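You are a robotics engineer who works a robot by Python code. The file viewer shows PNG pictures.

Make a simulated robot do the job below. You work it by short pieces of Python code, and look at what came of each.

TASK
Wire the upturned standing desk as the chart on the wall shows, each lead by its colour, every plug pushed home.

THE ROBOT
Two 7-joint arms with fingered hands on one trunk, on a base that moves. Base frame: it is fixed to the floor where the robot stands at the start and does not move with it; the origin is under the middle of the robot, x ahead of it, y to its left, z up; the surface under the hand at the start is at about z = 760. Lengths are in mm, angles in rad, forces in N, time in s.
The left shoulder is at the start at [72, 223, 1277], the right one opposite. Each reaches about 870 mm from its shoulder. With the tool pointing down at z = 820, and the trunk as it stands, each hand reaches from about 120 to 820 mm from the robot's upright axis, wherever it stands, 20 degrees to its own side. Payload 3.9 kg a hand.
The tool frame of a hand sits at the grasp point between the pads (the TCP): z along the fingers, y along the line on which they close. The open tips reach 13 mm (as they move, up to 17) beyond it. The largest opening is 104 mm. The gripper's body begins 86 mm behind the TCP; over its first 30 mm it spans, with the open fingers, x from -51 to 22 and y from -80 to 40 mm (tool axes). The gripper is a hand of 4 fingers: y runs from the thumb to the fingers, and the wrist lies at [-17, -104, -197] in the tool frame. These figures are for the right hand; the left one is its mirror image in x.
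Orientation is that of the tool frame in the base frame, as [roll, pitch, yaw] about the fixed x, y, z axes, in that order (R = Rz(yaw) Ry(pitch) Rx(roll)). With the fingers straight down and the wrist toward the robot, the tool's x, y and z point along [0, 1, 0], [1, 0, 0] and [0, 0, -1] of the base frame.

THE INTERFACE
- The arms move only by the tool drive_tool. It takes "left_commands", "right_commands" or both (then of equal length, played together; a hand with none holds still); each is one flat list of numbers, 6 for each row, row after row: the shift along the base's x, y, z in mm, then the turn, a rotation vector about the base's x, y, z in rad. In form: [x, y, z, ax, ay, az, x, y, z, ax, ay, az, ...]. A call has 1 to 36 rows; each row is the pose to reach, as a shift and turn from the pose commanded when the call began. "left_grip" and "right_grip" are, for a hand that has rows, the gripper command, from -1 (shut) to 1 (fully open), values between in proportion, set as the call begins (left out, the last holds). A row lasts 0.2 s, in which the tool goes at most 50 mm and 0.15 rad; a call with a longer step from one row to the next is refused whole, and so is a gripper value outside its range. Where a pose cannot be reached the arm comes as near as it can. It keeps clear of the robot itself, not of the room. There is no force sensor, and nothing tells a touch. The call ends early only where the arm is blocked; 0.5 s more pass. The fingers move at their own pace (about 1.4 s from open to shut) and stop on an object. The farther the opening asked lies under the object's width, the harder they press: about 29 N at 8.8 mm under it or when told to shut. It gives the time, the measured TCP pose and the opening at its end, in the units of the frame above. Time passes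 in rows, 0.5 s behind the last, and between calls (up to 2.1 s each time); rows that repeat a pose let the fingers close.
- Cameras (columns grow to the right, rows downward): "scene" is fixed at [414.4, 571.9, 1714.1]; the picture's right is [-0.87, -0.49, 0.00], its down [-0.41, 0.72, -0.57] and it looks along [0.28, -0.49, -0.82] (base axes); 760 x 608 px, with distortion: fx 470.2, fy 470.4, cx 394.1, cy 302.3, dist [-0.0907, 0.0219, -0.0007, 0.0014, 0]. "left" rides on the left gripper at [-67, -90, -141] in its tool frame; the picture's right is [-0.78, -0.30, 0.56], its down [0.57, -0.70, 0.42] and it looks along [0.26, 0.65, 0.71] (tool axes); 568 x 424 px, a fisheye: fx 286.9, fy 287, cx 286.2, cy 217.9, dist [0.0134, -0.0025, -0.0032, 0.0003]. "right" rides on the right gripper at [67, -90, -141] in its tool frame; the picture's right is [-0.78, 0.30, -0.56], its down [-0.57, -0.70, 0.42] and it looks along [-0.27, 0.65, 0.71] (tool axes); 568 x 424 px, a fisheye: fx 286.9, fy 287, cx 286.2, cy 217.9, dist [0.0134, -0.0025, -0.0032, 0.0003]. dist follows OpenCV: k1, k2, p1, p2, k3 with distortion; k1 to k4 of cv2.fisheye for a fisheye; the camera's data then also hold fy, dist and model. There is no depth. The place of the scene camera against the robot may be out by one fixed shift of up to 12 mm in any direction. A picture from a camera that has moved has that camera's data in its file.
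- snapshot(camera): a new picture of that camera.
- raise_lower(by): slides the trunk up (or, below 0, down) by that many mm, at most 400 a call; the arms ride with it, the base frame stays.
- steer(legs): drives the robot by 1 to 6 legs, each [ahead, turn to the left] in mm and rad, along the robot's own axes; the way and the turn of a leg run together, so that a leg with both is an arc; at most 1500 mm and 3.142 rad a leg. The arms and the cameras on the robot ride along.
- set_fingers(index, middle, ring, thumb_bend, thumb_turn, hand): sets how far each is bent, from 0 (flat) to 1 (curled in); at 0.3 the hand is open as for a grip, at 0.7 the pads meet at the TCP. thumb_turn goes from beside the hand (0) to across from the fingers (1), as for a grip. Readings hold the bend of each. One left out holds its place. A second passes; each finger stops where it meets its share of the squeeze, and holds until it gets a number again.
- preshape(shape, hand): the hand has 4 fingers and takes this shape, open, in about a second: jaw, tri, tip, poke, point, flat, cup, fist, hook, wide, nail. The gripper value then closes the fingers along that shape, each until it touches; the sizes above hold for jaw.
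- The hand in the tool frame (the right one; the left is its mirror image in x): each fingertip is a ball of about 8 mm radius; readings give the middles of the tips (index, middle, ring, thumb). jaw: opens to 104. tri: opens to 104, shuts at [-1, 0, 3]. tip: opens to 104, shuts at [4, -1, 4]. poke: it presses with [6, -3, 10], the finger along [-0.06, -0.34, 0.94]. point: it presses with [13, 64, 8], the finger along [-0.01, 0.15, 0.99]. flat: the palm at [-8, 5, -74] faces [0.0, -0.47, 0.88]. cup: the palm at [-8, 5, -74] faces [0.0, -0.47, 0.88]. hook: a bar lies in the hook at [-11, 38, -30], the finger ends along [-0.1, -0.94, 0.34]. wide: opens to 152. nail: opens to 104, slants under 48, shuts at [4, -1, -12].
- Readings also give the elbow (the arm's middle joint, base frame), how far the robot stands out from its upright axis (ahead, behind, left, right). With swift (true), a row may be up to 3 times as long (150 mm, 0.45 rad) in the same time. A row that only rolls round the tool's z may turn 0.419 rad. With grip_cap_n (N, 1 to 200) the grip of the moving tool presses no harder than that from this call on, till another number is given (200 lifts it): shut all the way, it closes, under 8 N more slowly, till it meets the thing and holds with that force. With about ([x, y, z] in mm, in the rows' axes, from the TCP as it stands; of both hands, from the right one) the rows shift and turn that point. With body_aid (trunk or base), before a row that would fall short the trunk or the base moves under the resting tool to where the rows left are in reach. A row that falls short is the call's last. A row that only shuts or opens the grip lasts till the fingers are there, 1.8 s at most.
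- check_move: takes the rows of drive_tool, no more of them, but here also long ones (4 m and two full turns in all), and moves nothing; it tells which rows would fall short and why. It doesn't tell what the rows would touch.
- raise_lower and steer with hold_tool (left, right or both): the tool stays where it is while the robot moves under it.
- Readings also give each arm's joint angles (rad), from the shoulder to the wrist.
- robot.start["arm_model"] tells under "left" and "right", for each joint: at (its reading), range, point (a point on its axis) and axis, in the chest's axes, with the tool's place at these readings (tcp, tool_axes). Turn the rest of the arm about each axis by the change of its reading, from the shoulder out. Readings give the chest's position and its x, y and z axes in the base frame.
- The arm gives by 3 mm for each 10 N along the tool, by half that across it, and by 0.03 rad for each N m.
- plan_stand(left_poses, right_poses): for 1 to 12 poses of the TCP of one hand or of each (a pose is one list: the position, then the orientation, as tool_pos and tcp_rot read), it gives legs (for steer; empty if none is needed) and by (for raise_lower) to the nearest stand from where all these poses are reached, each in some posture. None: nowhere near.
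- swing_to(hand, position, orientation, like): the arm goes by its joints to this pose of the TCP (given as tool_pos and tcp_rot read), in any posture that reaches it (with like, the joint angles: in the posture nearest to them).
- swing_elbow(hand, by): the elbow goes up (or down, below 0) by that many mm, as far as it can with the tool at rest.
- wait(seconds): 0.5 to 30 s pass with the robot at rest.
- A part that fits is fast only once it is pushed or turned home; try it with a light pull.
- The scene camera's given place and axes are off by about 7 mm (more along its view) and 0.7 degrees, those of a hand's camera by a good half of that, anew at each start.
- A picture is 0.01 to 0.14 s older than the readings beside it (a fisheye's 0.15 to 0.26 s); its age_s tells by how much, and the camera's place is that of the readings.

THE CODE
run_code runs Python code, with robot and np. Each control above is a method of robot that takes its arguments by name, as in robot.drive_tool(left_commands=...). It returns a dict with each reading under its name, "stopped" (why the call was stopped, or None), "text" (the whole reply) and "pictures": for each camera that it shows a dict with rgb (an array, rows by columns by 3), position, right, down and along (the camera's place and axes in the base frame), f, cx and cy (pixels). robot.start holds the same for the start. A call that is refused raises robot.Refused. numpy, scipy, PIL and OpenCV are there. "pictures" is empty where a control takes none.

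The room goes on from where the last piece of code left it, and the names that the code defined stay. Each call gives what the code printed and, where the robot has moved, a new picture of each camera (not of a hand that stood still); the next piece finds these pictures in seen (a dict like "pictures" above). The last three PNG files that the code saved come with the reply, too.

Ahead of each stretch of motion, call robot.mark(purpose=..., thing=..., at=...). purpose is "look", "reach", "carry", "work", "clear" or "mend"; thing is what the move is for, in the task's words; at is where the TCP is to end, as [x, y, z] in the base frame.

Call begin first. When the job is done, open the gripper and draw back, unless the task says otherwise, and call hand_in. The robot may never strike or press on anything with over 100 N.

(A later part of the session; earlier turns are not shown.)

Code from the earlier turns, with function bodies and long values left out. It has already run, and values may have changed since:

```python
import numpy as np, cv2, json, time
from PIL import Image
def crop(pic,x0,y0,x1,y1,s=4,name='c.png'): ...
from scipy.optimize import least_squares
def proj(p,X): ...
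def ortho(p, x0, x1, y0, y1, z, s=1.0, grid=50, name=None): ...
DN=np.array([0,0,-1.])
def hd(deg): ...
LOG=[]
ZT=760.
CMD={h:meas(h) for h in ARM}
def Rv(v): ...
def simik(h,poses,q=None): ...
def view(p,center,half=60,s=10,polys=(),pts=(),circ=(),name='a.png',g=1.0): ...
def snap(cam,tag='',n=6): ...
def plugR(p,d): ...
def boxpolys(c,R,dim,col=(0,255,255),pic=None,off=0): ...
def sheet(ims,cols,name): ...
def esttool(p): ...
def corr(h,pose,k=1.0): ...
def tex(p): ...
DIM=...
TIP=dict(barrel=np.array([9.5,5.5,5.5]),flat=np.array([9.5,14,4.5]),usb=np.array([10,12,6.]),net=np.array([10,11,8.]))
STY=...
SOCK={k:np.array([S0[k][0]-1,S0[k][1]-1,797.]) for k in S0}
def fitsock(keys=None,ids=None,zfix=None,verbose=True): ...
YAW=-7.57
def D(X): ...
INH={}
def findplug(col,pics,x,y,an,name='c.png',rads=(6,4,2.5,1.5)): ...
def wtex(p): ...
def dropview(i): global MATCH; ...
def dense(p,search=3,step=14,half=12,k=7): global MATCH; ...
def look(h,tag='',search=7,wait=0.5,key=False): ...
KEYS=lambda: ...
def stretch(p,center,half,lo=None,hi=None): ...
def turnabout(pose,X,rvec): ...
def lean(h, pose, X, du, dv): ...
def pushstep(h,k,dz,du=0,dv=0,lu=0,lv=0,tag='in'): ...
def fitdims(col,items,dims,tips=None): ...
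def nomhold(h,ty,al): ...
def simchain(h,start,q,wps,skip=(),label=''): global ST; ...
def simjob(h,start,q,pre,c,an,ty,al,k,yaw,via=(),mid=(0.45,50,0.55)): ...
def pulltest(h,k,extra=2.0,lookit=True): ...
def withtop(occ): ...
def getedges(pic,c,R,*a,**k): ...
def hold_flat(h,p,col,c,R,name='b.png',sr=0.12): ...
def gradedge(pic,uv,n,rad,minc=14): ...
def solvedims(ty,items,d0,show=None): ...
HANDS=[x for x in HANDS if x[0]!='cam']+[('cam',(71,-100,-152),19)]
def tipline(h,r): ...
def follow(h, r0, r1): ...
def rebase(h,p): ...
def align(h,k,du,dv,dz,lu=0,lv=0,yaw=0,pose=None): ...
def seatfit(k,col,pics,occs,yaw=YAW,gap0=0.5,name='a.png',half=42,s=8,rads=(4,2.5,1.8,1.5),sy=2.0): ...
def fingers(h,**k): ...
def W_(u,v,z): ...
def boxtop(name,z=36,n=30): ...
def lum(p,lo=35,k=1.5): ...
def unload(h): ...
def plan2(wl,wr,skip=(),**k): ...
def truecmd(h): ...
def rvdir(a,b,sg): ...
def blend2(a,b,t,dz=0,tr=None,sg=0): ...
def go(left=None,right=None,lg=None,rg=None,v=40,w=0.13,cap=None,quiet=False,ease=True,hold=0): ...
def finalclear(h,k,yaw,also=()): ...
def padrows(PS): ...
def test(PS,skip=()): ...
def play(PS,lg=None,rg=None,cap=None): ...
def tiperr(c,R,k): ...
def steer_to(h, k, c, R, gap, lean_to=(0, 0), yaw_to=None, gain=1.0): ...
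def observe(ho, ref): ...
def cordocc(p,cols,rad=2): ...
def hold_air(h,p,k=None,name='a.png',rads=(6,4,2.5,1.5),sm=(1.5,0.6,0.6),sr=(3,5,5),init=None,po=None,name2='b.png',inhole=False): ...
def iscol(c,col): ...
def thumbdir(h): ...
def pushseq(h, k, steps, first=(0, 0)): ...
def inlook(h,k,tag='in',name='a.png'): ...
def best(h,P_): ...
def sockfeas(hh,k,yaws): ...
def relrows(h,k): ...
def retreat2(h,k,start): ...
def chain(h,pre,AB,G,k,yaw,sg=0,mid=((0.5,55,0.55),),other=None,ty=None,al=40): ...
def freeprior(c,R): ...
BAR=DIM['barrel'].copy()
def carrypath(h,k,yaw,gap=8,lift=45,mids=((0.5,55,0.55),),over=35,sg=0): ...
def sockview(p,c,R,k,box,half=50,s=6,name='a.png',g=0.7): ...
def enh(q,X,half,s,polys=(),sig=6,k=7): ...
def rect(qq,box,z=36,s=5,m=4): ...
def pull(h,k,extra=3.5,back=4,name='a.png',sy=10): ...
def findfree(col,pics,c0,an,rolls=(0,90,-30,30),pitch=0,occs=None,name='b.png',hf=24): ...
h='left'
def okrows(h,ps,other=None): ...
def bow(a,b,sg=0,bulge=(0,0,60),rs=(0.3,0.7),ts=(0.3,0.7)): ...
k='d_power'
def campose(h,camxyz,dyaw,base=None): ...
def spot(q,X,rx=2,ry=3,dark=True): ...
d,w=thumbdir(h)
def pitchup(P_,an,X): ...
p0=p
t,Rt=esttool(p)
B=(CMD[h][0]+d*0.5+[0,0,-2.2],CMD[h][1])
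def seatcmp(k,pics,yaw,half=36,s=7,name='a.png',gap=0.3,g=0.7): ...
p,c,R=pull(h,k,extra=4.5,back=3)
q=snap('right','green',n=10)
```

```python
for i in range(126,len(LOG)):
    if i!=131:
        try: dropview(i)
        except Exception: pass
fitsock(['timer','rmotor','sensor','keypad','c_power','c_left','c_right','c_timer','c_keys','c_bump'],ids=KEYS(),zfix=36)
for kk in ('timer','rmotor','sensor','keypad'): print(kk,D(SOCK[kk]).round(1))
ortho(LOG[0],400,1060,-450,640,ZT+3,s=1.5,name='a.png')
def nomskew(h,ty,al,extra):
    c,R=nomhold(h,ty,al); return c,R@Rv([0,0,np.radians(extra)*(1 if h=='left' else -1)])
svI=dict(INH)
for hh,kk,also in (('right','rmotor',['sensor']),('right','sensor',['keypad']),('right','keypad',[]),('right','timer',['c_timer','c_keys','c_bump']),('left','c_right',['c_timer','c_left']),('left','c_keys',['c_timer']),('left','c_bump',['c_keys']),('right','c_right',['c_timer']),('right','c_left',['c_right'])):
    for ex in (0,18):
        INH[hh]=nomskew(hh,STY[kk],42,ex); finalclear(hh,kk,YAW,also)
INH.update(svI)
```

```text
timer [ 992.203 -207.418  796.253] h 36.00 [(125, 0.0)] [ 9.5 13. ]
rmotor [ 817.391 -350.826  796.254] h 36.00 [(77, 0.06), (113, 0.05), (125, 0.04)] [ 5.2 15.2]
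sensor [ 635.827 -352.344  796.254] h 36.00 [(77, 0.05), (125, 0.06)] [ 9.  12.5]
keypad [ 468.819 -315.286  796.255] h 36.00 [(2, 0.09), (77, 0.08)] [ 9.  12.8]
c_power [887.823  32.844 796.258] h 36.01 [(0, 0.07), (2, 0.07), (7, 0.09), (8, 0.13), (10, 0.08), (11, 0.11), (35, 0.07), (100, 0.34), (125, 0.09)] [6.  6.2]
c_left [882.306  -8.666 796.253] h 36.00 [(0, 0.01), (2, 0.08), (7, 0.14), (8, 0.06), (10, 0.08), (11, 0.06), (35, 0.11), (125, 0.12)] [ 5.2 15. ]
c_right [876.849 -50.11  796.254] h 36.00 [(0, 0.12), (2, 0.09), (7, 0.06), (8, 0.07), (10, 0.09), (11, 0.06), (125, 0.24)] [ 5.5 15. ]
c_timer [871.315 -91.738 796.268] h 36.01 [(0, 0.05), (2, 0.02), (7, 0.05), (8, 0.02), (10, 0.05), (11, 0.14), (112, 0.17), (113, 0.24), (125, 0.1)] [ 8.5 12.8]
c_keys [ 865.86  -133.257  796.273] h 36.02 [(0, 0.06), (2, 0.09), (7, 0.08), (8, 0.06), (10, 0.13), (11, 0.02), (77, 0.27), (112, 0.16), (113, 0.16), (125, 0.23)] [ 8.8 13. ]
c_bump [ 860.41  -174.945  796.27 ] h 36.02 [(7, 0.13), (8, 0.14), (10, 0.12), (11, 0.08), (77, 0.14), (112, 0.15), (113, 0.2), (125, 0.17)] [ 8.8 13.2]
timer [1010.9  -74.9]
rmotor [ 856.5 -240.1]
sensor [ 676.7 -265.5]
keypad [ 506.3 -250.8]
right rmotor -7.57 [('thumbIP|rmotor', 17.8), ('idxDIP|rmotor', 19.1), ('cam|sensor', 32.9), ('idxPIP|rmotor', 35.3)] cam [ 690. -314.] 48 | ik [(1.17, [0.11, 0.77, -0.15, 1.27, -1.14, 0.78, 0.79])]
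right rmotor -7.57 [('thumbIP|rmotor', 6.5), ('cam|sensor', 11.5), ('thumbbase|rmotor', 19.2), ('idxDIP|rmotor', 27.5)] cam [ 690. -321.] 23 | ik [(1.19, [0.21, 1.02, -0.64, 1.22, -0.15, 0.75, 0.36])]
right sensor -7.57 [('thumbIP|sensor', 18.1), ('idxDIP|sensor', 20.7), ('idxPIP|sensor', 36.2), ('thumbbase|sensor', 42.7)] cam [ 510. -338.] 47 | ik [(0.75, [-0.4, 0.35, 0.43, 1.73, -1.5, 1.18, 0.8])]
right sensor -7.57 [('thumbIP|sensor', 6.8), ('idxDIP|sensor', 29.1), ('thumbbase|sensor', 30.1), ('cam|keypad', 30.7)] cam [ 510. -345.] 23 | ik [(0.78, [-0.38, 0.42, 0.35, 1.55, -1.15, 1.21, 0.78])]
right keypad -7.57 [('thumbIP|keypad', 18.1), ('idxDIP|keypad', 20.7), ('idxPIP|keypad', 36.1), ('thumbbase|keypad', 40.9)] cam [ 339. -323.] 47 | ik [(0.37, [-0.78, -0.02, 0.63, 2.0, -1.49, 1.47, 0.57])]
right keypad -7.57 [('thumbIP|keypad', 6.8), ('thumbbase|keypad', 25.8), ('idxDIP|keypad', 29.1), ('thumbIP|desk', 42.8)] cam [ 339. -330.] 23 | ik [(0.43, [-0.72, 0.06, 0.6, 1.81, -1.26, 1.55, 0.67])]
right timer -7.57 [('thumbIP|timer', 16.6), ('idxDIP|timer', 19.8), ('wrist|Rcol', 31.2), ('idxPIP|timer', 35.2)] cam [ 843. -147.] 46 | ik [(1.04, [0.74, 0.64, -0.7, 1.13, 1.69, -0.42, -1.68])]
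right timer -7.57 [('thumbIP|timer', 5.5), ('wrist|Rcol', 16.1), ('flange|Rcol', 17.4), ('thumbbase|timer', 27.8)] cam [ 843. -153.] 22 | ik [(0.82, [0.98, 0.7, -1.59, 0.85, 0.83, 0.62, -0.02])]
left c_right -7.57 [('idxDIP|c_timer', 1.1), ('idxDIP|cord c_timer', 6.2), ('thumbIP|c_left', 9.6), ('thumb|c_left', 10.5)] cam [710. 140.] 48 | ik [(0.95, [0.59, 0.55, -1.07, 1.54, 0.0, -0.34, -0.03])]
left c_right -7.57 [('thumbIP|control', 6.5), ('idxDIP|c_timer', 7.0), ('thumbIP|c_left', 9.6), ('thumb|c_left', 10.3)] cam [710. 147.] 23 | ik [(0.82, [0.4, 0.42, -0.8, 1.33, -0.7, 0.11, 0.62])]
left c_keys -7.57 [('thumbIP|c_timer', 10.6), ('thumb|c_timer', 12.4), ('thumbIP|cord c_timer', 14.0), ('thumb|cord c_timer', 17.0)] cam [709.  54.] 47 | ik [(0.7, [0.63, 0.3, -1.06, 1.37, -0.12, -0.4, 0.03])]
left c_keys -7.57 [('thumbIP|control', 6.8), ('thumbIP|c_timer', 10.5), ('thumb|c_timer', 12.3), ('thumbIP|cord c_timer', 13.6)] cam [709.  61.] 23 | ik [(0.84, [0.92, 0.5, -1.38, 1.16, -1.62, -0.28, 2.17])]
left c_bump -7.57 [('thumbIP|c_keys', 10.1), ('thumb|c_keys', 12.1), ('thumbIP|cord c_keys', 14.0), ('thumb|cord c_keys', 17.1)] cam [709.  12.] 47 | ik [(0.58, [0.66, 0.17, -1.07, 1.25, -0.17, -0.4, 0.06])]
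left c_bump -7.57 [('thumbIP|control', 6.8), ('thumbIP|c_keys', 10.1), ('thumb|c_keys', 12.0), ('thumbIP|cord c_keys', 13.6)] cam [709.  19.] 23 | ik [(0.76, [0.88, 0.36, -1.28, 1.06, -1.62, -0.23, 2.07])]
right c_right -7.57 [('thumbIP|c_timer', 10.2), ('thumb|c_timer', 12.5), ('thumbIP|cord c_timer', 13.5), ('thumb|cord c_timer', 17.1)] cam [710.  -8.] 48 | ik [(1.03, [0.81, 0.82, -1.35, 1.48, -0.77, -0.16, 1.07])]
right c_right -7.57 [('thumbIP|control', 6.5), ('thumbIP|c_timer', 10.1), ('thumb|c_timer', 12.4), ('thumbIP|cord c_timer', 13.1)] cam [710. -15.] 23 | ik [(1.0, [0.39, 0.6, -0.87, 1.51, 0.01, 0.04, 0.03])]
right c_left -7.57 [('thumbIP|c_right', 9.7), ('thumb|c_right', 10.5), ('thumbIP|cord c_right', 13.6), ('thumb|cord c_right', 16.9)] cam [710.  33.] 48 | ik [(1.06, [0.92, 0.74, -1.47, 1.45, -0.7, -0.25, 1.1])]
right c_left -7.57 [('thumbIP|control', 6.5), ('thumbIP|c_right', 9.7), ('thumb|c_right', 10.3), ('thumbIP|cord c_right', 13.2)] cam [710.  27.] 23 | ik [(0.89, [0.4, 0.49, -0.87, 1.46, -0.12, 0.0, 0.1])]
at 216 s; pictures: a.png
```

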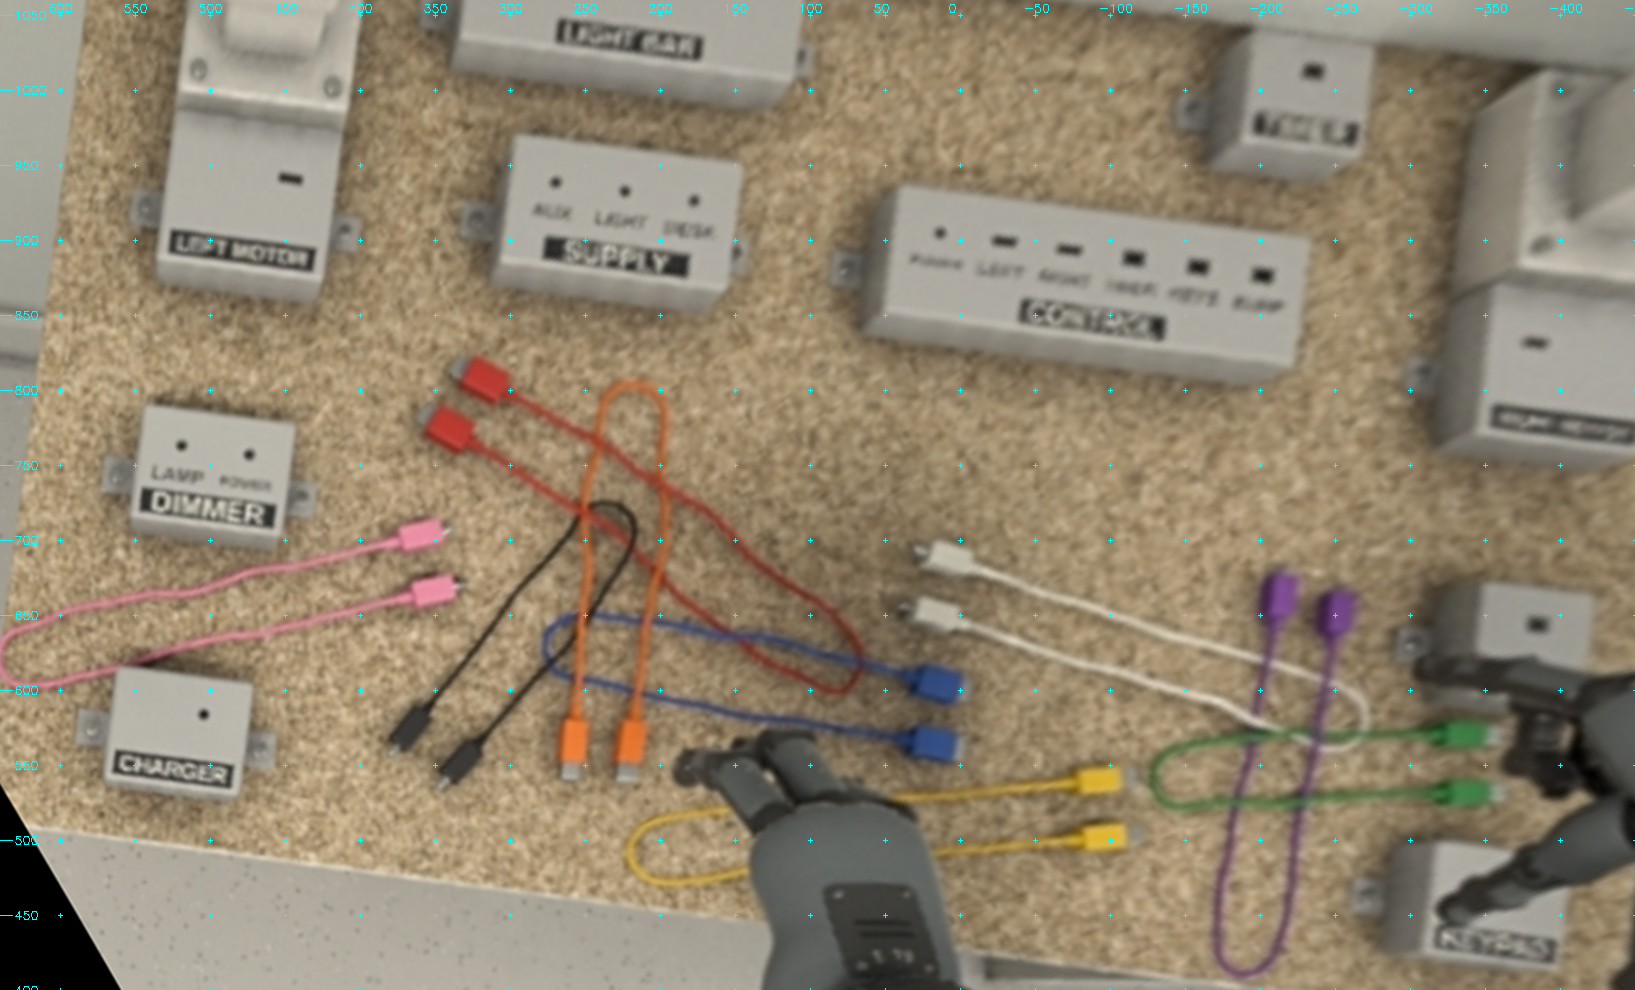

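```python
sc=snap('scene','cords',n=12); q131=look('right','cords',wait=0)
def cscore(p,col):
    key='cs_'+col
    if key not in p:
        c=p['rgb'].astype(np.float32); r,g,b=c[...,0],c[...,1],c[...,2]; s=r+g+b+1
        if col=='red': m=np.clip((r-1.25*np.maximum(g,b)-1.2*np.abs(g-b))/s*4,0,1)
        elif col=='green': m=np.clip((g-np.maximum(r*0.93,b))/s*6,0,1)
        elif col=='white': m=np.clip((b-130)/60,0,1)*np.clip(1-(r-b)/45,0,1)
        elif col=='purple': m=np.clip((b-g*1.05)/s*6,0,1)
        elif col=='orange': m=np.clip((r-1.3*g)/s*6,0,1)*np.clip((g-b)/s*8,0,1)
        elif col=='blue': m=np.clip((b-np.maximum(r,g))/s*6,0,1)
        elif col=='yellow': m=np.clip((g-1.5*b)/s*6,0,1)
        elif col=='black': m=np.clip((250-s)/120,0,1)
        p[key]=cv2.GaussianBlur(m,(0,0),0.7)
    return p[key]
def cordat(col,pics,X0,e1,r1=25,z=(0,60)):
    # the cord's crossing of the upright plane through X0 along e1
    a,zz=np.meshgrid(np.arange(-r1,r1,0.5),np.arange(z[0],z[1],0.5)); X=np.array([X0[0],X0[1],ZT])+a[...,None]*e1+zz[...,None]*np.array([0,0,1.]); S=1
    for p in pics:
        uv=proj(p,X).astype(np.float32); S=S*(cv2.remap(cscore(p,col),uv[...,0],uv[...,1],cv2.INTER_LINEAR)+0.01)
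    w=np.clip(S-0.7*S.max(),0,None); P_=(X*w[...,None]).sum((0,1))/w.sum(); return P_,float(S.max()**(1/len(pics)))
for y in (200,215,230,245,260,270,280,290,300,310,320,330):
    P_,s_=cordat('red',[sc,q131,LOG[76]],(725,y),hd(0),40,(0,35)); print('red',P_[:2].round(1),'h %.1f'%(P_[2]-ZT),round(s_,2))
for x in (690,700,715,730,745,760,780,800,820):
    P_,s_=cordat('white',[sc,q131,LOG[141]],(x,305),hd(90),40,(0,60)); print('white',P_[:2].round(1),'h %.1f'%(P_[2]-ZT),round(s_,2))
ortho(sc,640,920,40,440,ZT+8,s=4,grid=50,name='a.png');
```

```text
view 144 cords n [222, 158, 190, 88, 99, 44, 4] res 0.29 ZT 760.12 dp [-0.309 -0.013 -0.814 -0.637 -0.496  0.799] est-cmd [1.244 0.307 0.927] [ 2.921  2.648 -4.267] read-cmd [1.266 0.888 1.255]
red [733. 200.] h 1.6 0.52
red [718.8 215. ] h 12.8 0.58
red [714. 230.] h 13.5 0.78
red [711.5 245. ] h 8.6 0.78
red [709.2 260. ] h 7.5 0.8
red [710.5 270. ] h 10.2 0.63
red [712.9 280. ] h 8.8 0.54
red [716.5 290. ] h 7.3 0.32
red [721.7 300. ] h 5.4 0.32
red [757.5 310. ] h 23.2 0.22
red [739.5 320. ] h 7.9 0.46
red [748.9 330. ] h 7.8 0.86
white [690.  320.2] h 3.3 0.39
white [700.  305.4] h 5.2 0.42
white [715.  295.3] h 10.5 0.3
white [730.  291.4] h 14.7 0.41
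white [745. 290.] h 18.6 0.4
white [760.  285.8] h 22.1 0.38
white [780.  309.5] h 59.4 0.13
white [800.  272.5] h 37.7 0.38
white [820.  265.4] h 48.4 0.42
at 216 s; pictures: a.png
```

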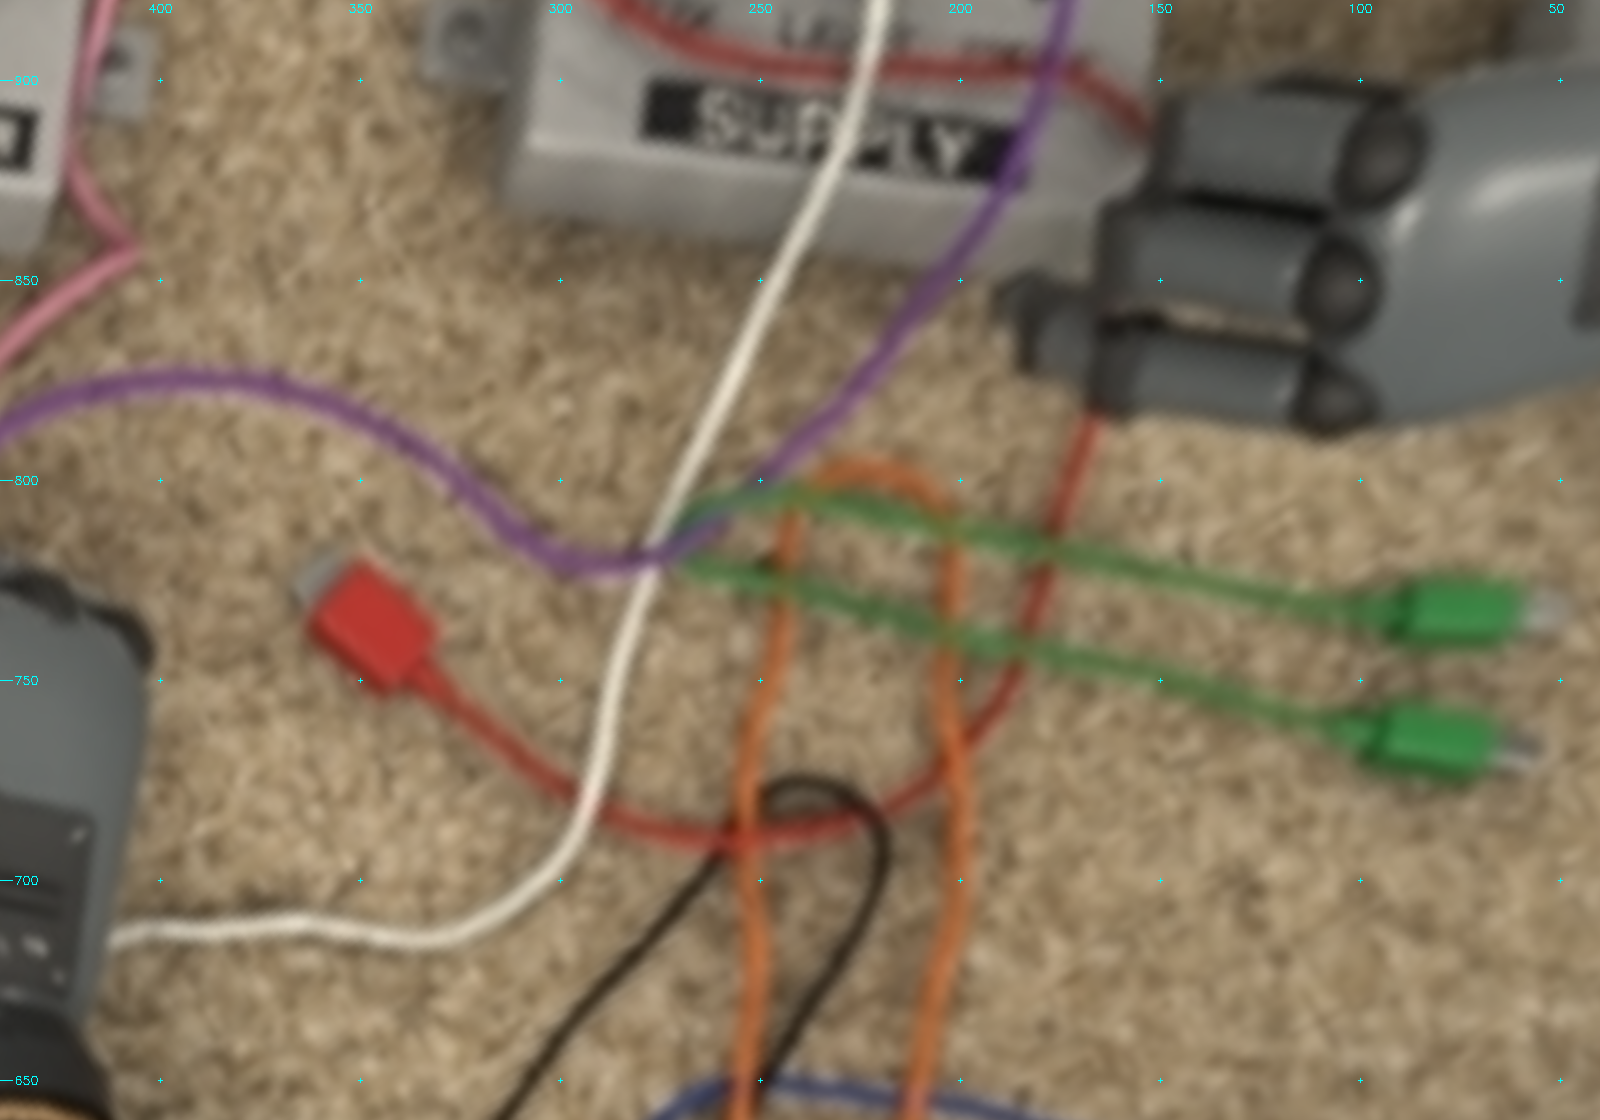

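```python
import inspect,time
ps=snap('scene','now'); Image.fromarray(cv2.resize(ps['rgb'],None,fx=2,fy=2,interpolation=cv2.INTER_CUBIC)).save('a.png')
print([(p['id'],p['cam'],p['tag']) for p in LOG[100:]])
```

```text
[(100, 'right', 'observe s_aux'), (101, 'left', 'over s_aux'), (102, 'left', 'at s_aux'), (103, 'right', 'observe'), (104, 'left', 'at s_aux'), (105, 'right', 'observe'), (106, 'left', 'in s_aux'), (107, 'left', 'in s_aux'), (108, 'left', 'in s_aux'), (109, 'right', 'observe'), (110, 'left', 'pull s_aux'), (111, 'scene', 'black'), (112, 'left', 'at whiteB'), (113, 'right', 'park'), (114, 'left', 'closed whiteB'), (115, 'left', 'high charger'), (116, 'left', 'over charger'), (117, 'left', 'at charger'), (118, 'left', 'avg'), (119, 'left', 'at charger'), (120, 'left', 'in charger'), (121, 'left', 'in charger'), (122, 'left', 'in charger'), (123, 'left', 'pull charger'), (124, 'scene', 'x'), (125, 'left', 'at purpleB'), (126, 'left', 'closed purpleB'), (127, 'left', 'over d_power'), (128, 'scene', 'x'), (129, 'left', 'at d_power'), (130, 'scene', 'x'), (131, 'right', 'observe d_power'), (132, 'left', 'at d_power'), (133, 'right', 'avg'), (134, 'left', 'at d_power'), (135, 'right', 'observe'), (136, 'left', 'in d_power'), (137, 'right', 'observe'), (138, 'left', 'in d_power'), (139, 'right', 'observe'), (140, 'left', 'in d_power'), (141, 'left', 'pull d_power'), (142, 'right', 'green'), (143, 'scene', 'cords'), (144, 'right', 'cords'), (145, 'scene', 'now')]
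at 216 s; pictures: a.png
```

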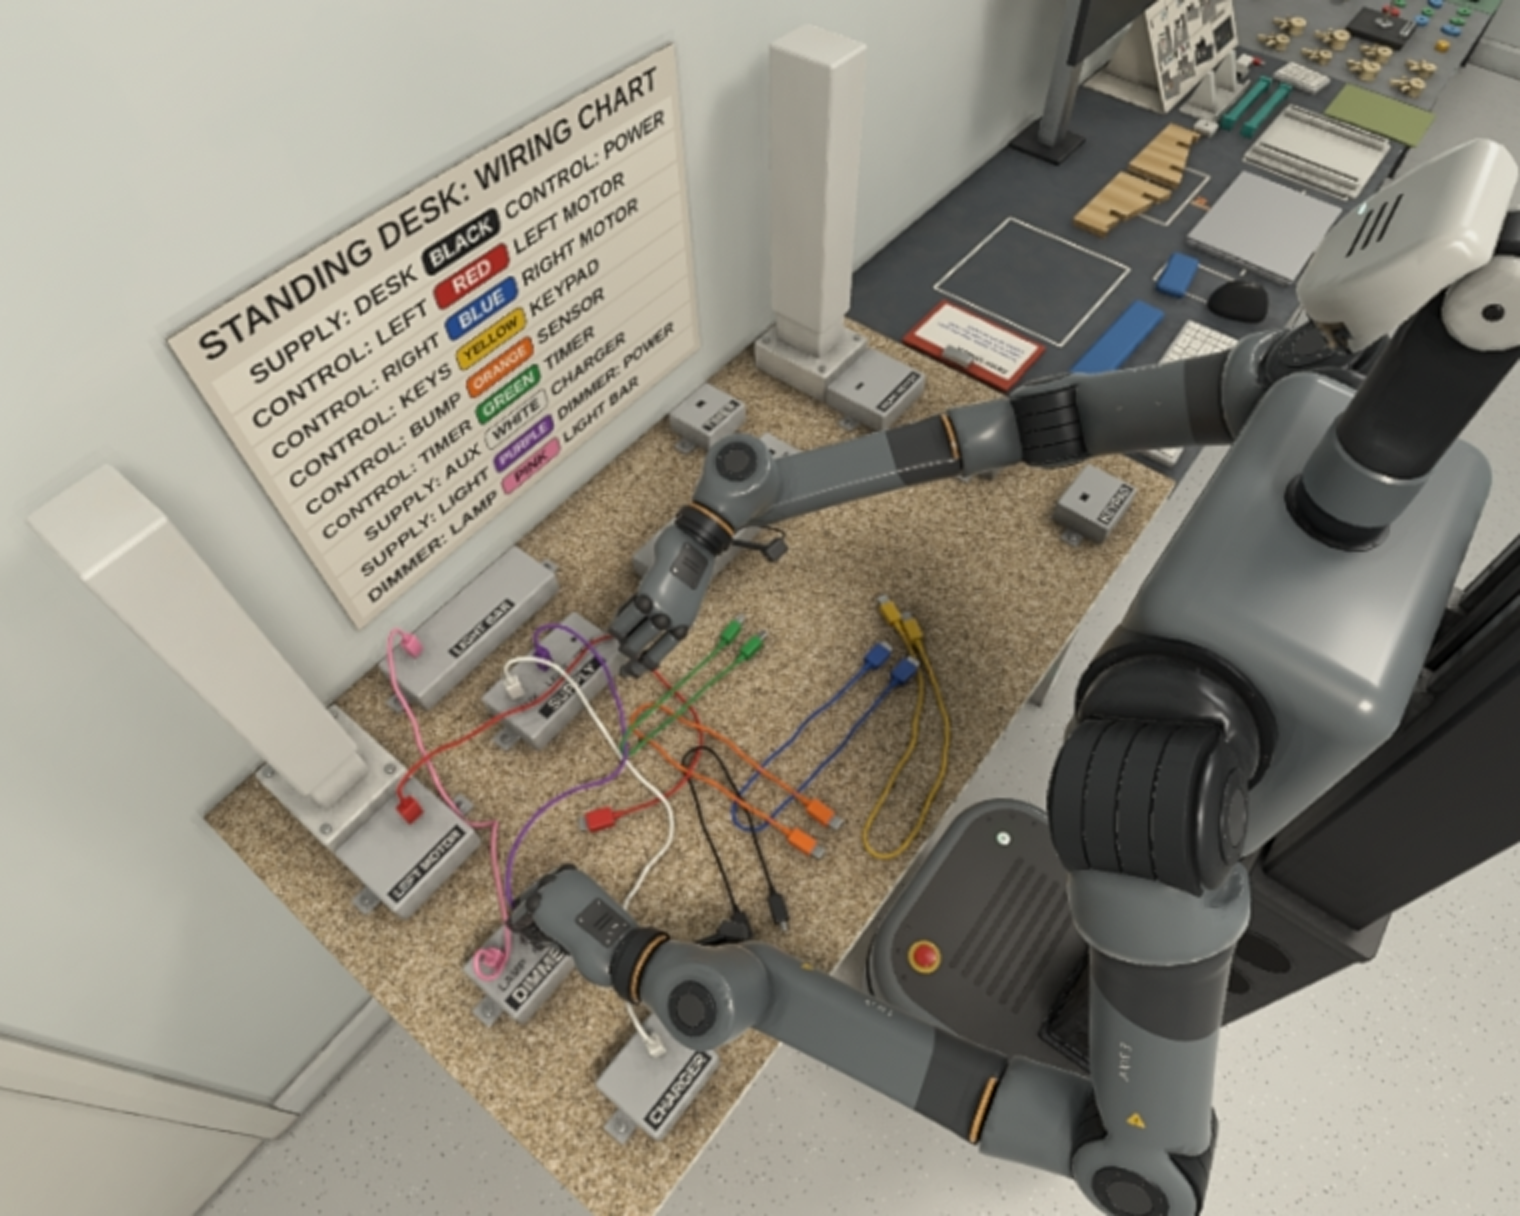

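```python
Image.fromarray(cv2.resize(LOG[144]['rgb'],None,fx=2.5,fy=2.5,interpolation=cv2.INTER_CUBIC)).save('a.png')
crop(ps,240,290,440,480,6,'b.png')
Image.fromarray(cv2.resize(LOG[125]['rgb'],None,fx=2.5,fy=2.5,interpolation=cv2.INTER_CUBIC)).save('c.png')
```

```text
at 216 s; pictures: a.png, b.png, c.png
```

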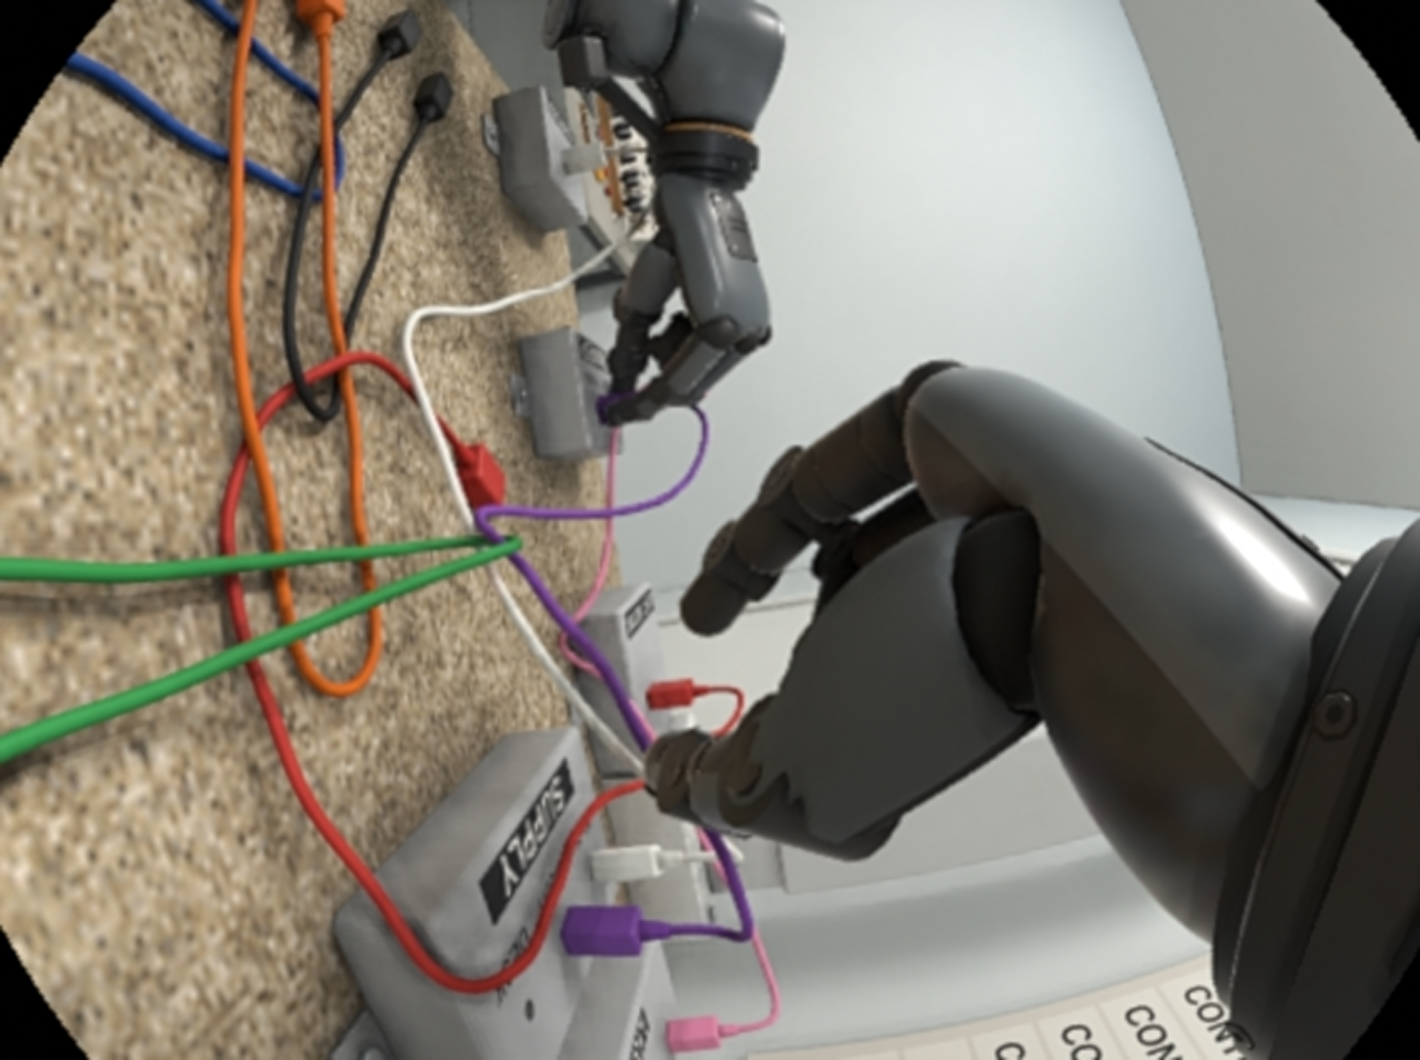

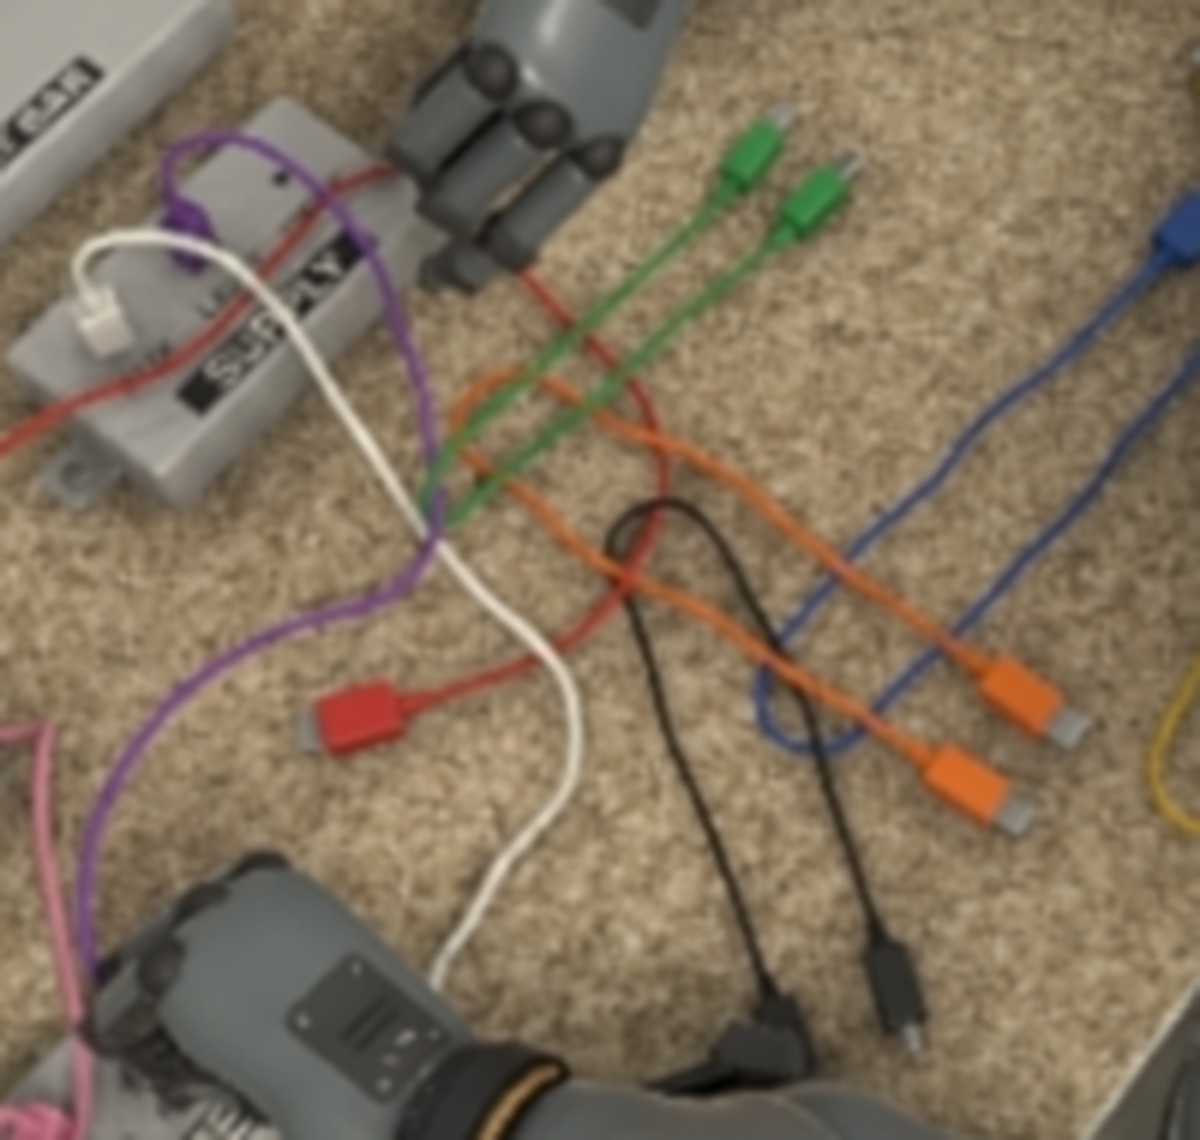

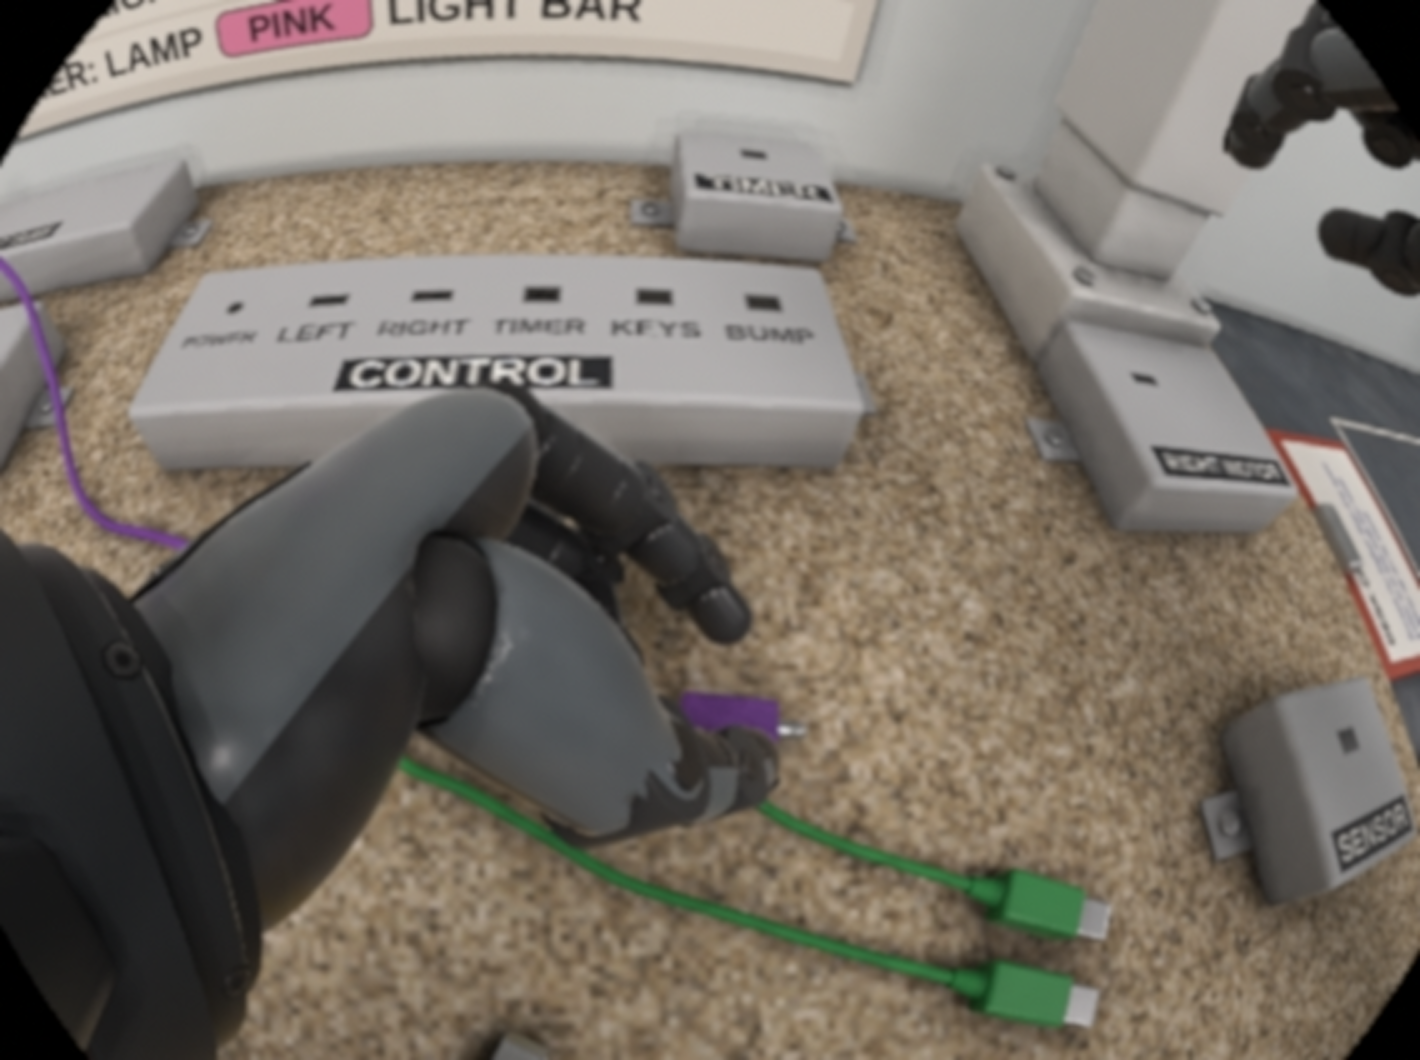

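```python
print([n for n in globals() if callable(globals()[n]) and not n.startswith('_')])
def onplane(p,uv,z):
    s=least_squares(lambda xy: proj(p,np.array([xy[0],xy[1],z]))-np.array(uv),p['position'][:2]+p['along'][:2]*100); return np.r_[s.x,z]
a=onplane(LOG[125],(1043/2.5,903/2.5),ZT+7); b=onplane(LOG[125],(1028/2.5,997/2.5),ZT+7); print(a,b)
DIM['net']=np.array([27.5,16,12.9])
c1,an1=findplug('green',[LOG[125],LOG[126]],a[0],a[1],-110,name='a.png')
c2,an2=findplug('green',[LOG[125],LOG[126]],b[0],b[1],-110,name='b.png')
OB=solvedims('net',[([125,126],c1[0],c1[1],an1,'green'),([125,126],c2[0],c2[1],an2,'green')],DIM['net'],show='c.png')
```

```text
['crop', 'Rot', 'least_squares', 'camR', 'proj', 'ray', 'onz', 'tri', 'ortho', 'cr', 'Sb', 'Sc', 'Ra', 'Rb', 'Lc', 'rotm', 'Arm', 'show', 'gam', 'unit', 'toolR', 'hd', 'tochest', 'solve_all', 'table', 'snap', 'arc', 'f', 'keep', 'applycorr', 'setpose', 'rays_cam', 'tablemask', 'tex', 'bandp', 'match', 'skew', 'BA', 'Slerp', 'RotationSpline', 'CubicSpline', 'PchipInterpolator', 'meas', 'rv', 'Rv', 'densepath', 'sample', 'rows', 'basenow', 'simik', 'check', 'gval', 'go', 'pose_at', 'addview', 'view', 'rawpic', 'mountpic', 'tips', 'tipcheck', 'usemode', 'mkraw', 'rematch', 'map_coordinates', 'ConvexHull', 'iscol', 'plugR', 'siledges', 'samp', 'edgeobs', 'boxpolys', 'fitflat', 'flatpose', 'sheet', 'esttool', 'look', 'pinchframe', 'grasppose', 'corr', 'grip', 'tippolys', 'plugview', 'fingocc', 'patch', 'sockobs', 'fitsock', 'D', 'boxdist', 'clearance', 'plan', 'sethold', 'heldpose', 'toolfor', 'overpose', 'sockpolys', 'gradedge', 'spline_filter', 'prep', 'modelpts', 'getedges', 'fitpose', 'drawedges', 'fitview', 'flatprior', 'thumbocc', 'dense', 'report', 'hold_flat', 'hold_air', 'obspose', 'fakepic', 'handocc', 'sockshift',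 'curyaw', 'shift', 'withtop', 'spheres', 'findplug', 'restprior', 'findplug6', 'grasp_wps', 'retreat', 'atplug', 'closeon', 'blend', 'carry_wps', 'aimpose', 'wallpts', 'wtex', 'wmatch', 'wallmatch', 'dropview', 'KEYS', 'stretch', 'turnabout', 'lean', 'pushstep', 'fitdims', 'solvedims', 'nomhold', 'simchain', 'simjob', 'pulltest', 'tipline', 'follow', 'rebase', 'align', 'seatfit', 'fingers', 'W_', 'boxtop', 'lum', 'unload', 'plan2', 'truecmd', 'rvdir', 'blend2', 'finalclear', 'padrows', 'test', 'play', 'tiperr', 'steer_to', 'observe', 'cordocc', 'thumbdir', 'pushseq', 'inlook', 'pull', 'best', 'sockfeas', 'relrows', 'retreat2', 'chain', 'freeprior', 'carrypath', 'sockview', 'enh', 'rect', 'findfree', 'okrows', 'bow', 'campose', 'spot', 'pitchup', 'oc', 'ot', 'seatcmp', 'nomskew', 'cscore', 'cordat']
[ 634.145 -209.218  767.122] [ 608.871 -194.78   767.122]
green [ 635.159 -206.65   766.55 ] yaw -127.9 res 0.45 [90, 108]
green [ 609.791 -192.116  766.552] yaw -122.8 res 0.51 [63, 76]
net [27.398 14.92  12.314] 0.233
at 216 s; pictures: a.png, b.png, c.png
```

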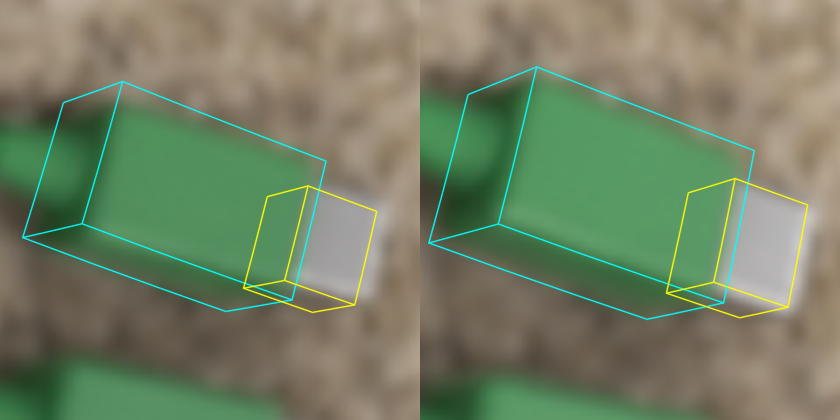

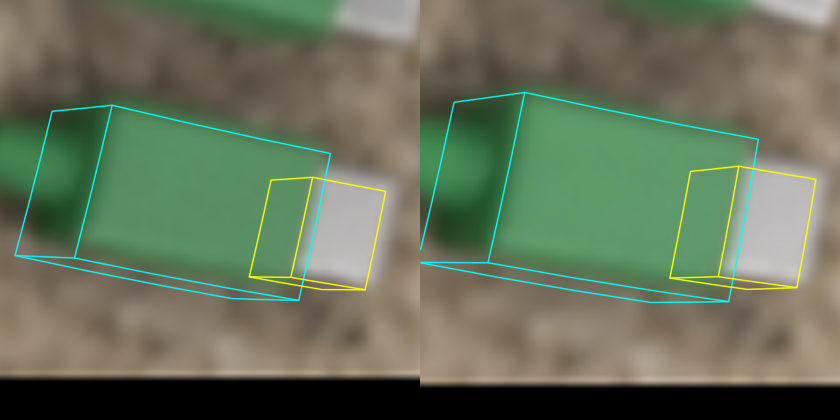

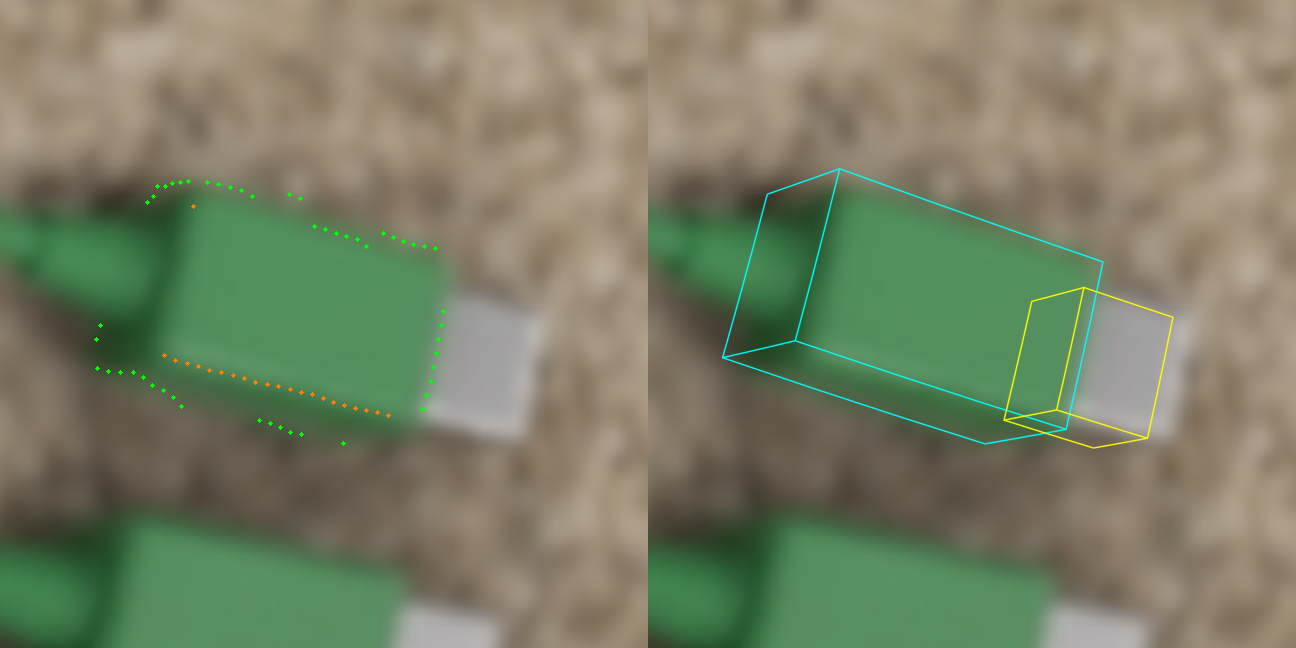

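```python
DIM['net']=np.array([27.5,14.9,12.9]); TIP['net']=np.array([11,11.6,8.])
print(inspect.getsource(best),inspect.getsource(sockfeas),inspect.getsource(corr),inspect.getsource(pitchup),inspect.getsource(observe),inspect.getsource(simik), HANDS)
p=LOG[143]
cG1,anG1=findplug('green',[p],767,73,-91,name='a.png',rads=(3,2))
cG2,anG2=findplug('green',[p],734,81,-98,name='b.png',rads=(3,2))
ortho(p,540,940,-100,420,ZT+4,2.2,name='c.png');
```

```text
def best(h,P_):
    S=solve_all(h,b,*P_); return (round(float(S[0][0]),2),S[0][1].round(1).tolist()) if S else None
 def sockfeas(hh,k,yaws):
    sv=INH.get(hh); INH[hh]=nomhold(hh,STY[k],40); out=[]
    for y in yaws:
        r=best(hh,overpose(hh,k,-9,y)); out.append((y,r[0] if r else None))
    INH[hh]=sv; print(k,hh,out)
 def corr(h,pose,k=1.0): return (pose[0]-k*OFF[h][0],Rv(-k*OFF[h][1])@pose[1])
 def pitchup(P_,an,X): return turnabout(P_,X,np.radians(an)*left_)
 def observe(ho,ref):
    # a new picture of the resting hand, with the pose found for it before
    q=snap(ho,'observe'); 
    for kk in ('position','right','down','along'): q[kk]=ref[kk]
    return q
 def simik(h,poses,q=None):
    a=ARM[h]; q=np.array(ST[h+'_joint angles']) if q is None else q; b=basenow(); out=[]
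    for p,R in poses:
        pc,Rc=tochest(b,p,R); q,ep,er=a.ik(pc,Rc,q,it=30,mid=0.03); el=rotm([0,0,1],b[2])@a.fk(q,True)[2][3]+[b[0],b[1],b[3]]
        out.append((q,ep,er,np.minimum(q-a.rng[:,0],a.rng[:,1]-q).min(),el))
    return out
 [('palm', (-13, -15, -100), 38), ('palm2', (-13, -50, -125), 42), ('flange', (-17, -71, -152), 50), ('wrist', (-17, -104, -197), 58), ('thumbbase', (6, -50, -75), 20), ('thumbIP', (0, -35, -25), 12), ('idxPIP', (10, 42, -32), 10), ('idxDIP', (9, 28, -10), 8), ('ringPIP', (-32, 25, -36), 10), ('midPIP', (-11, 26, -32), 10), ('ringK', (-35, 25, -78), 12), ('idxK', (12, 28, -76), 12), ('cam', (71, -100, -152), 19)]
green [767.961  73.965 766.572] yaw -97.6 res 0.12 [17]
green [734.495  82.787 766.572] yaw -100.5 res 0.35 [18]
at 216 s; pictures: a.png, b.png, c.png
```

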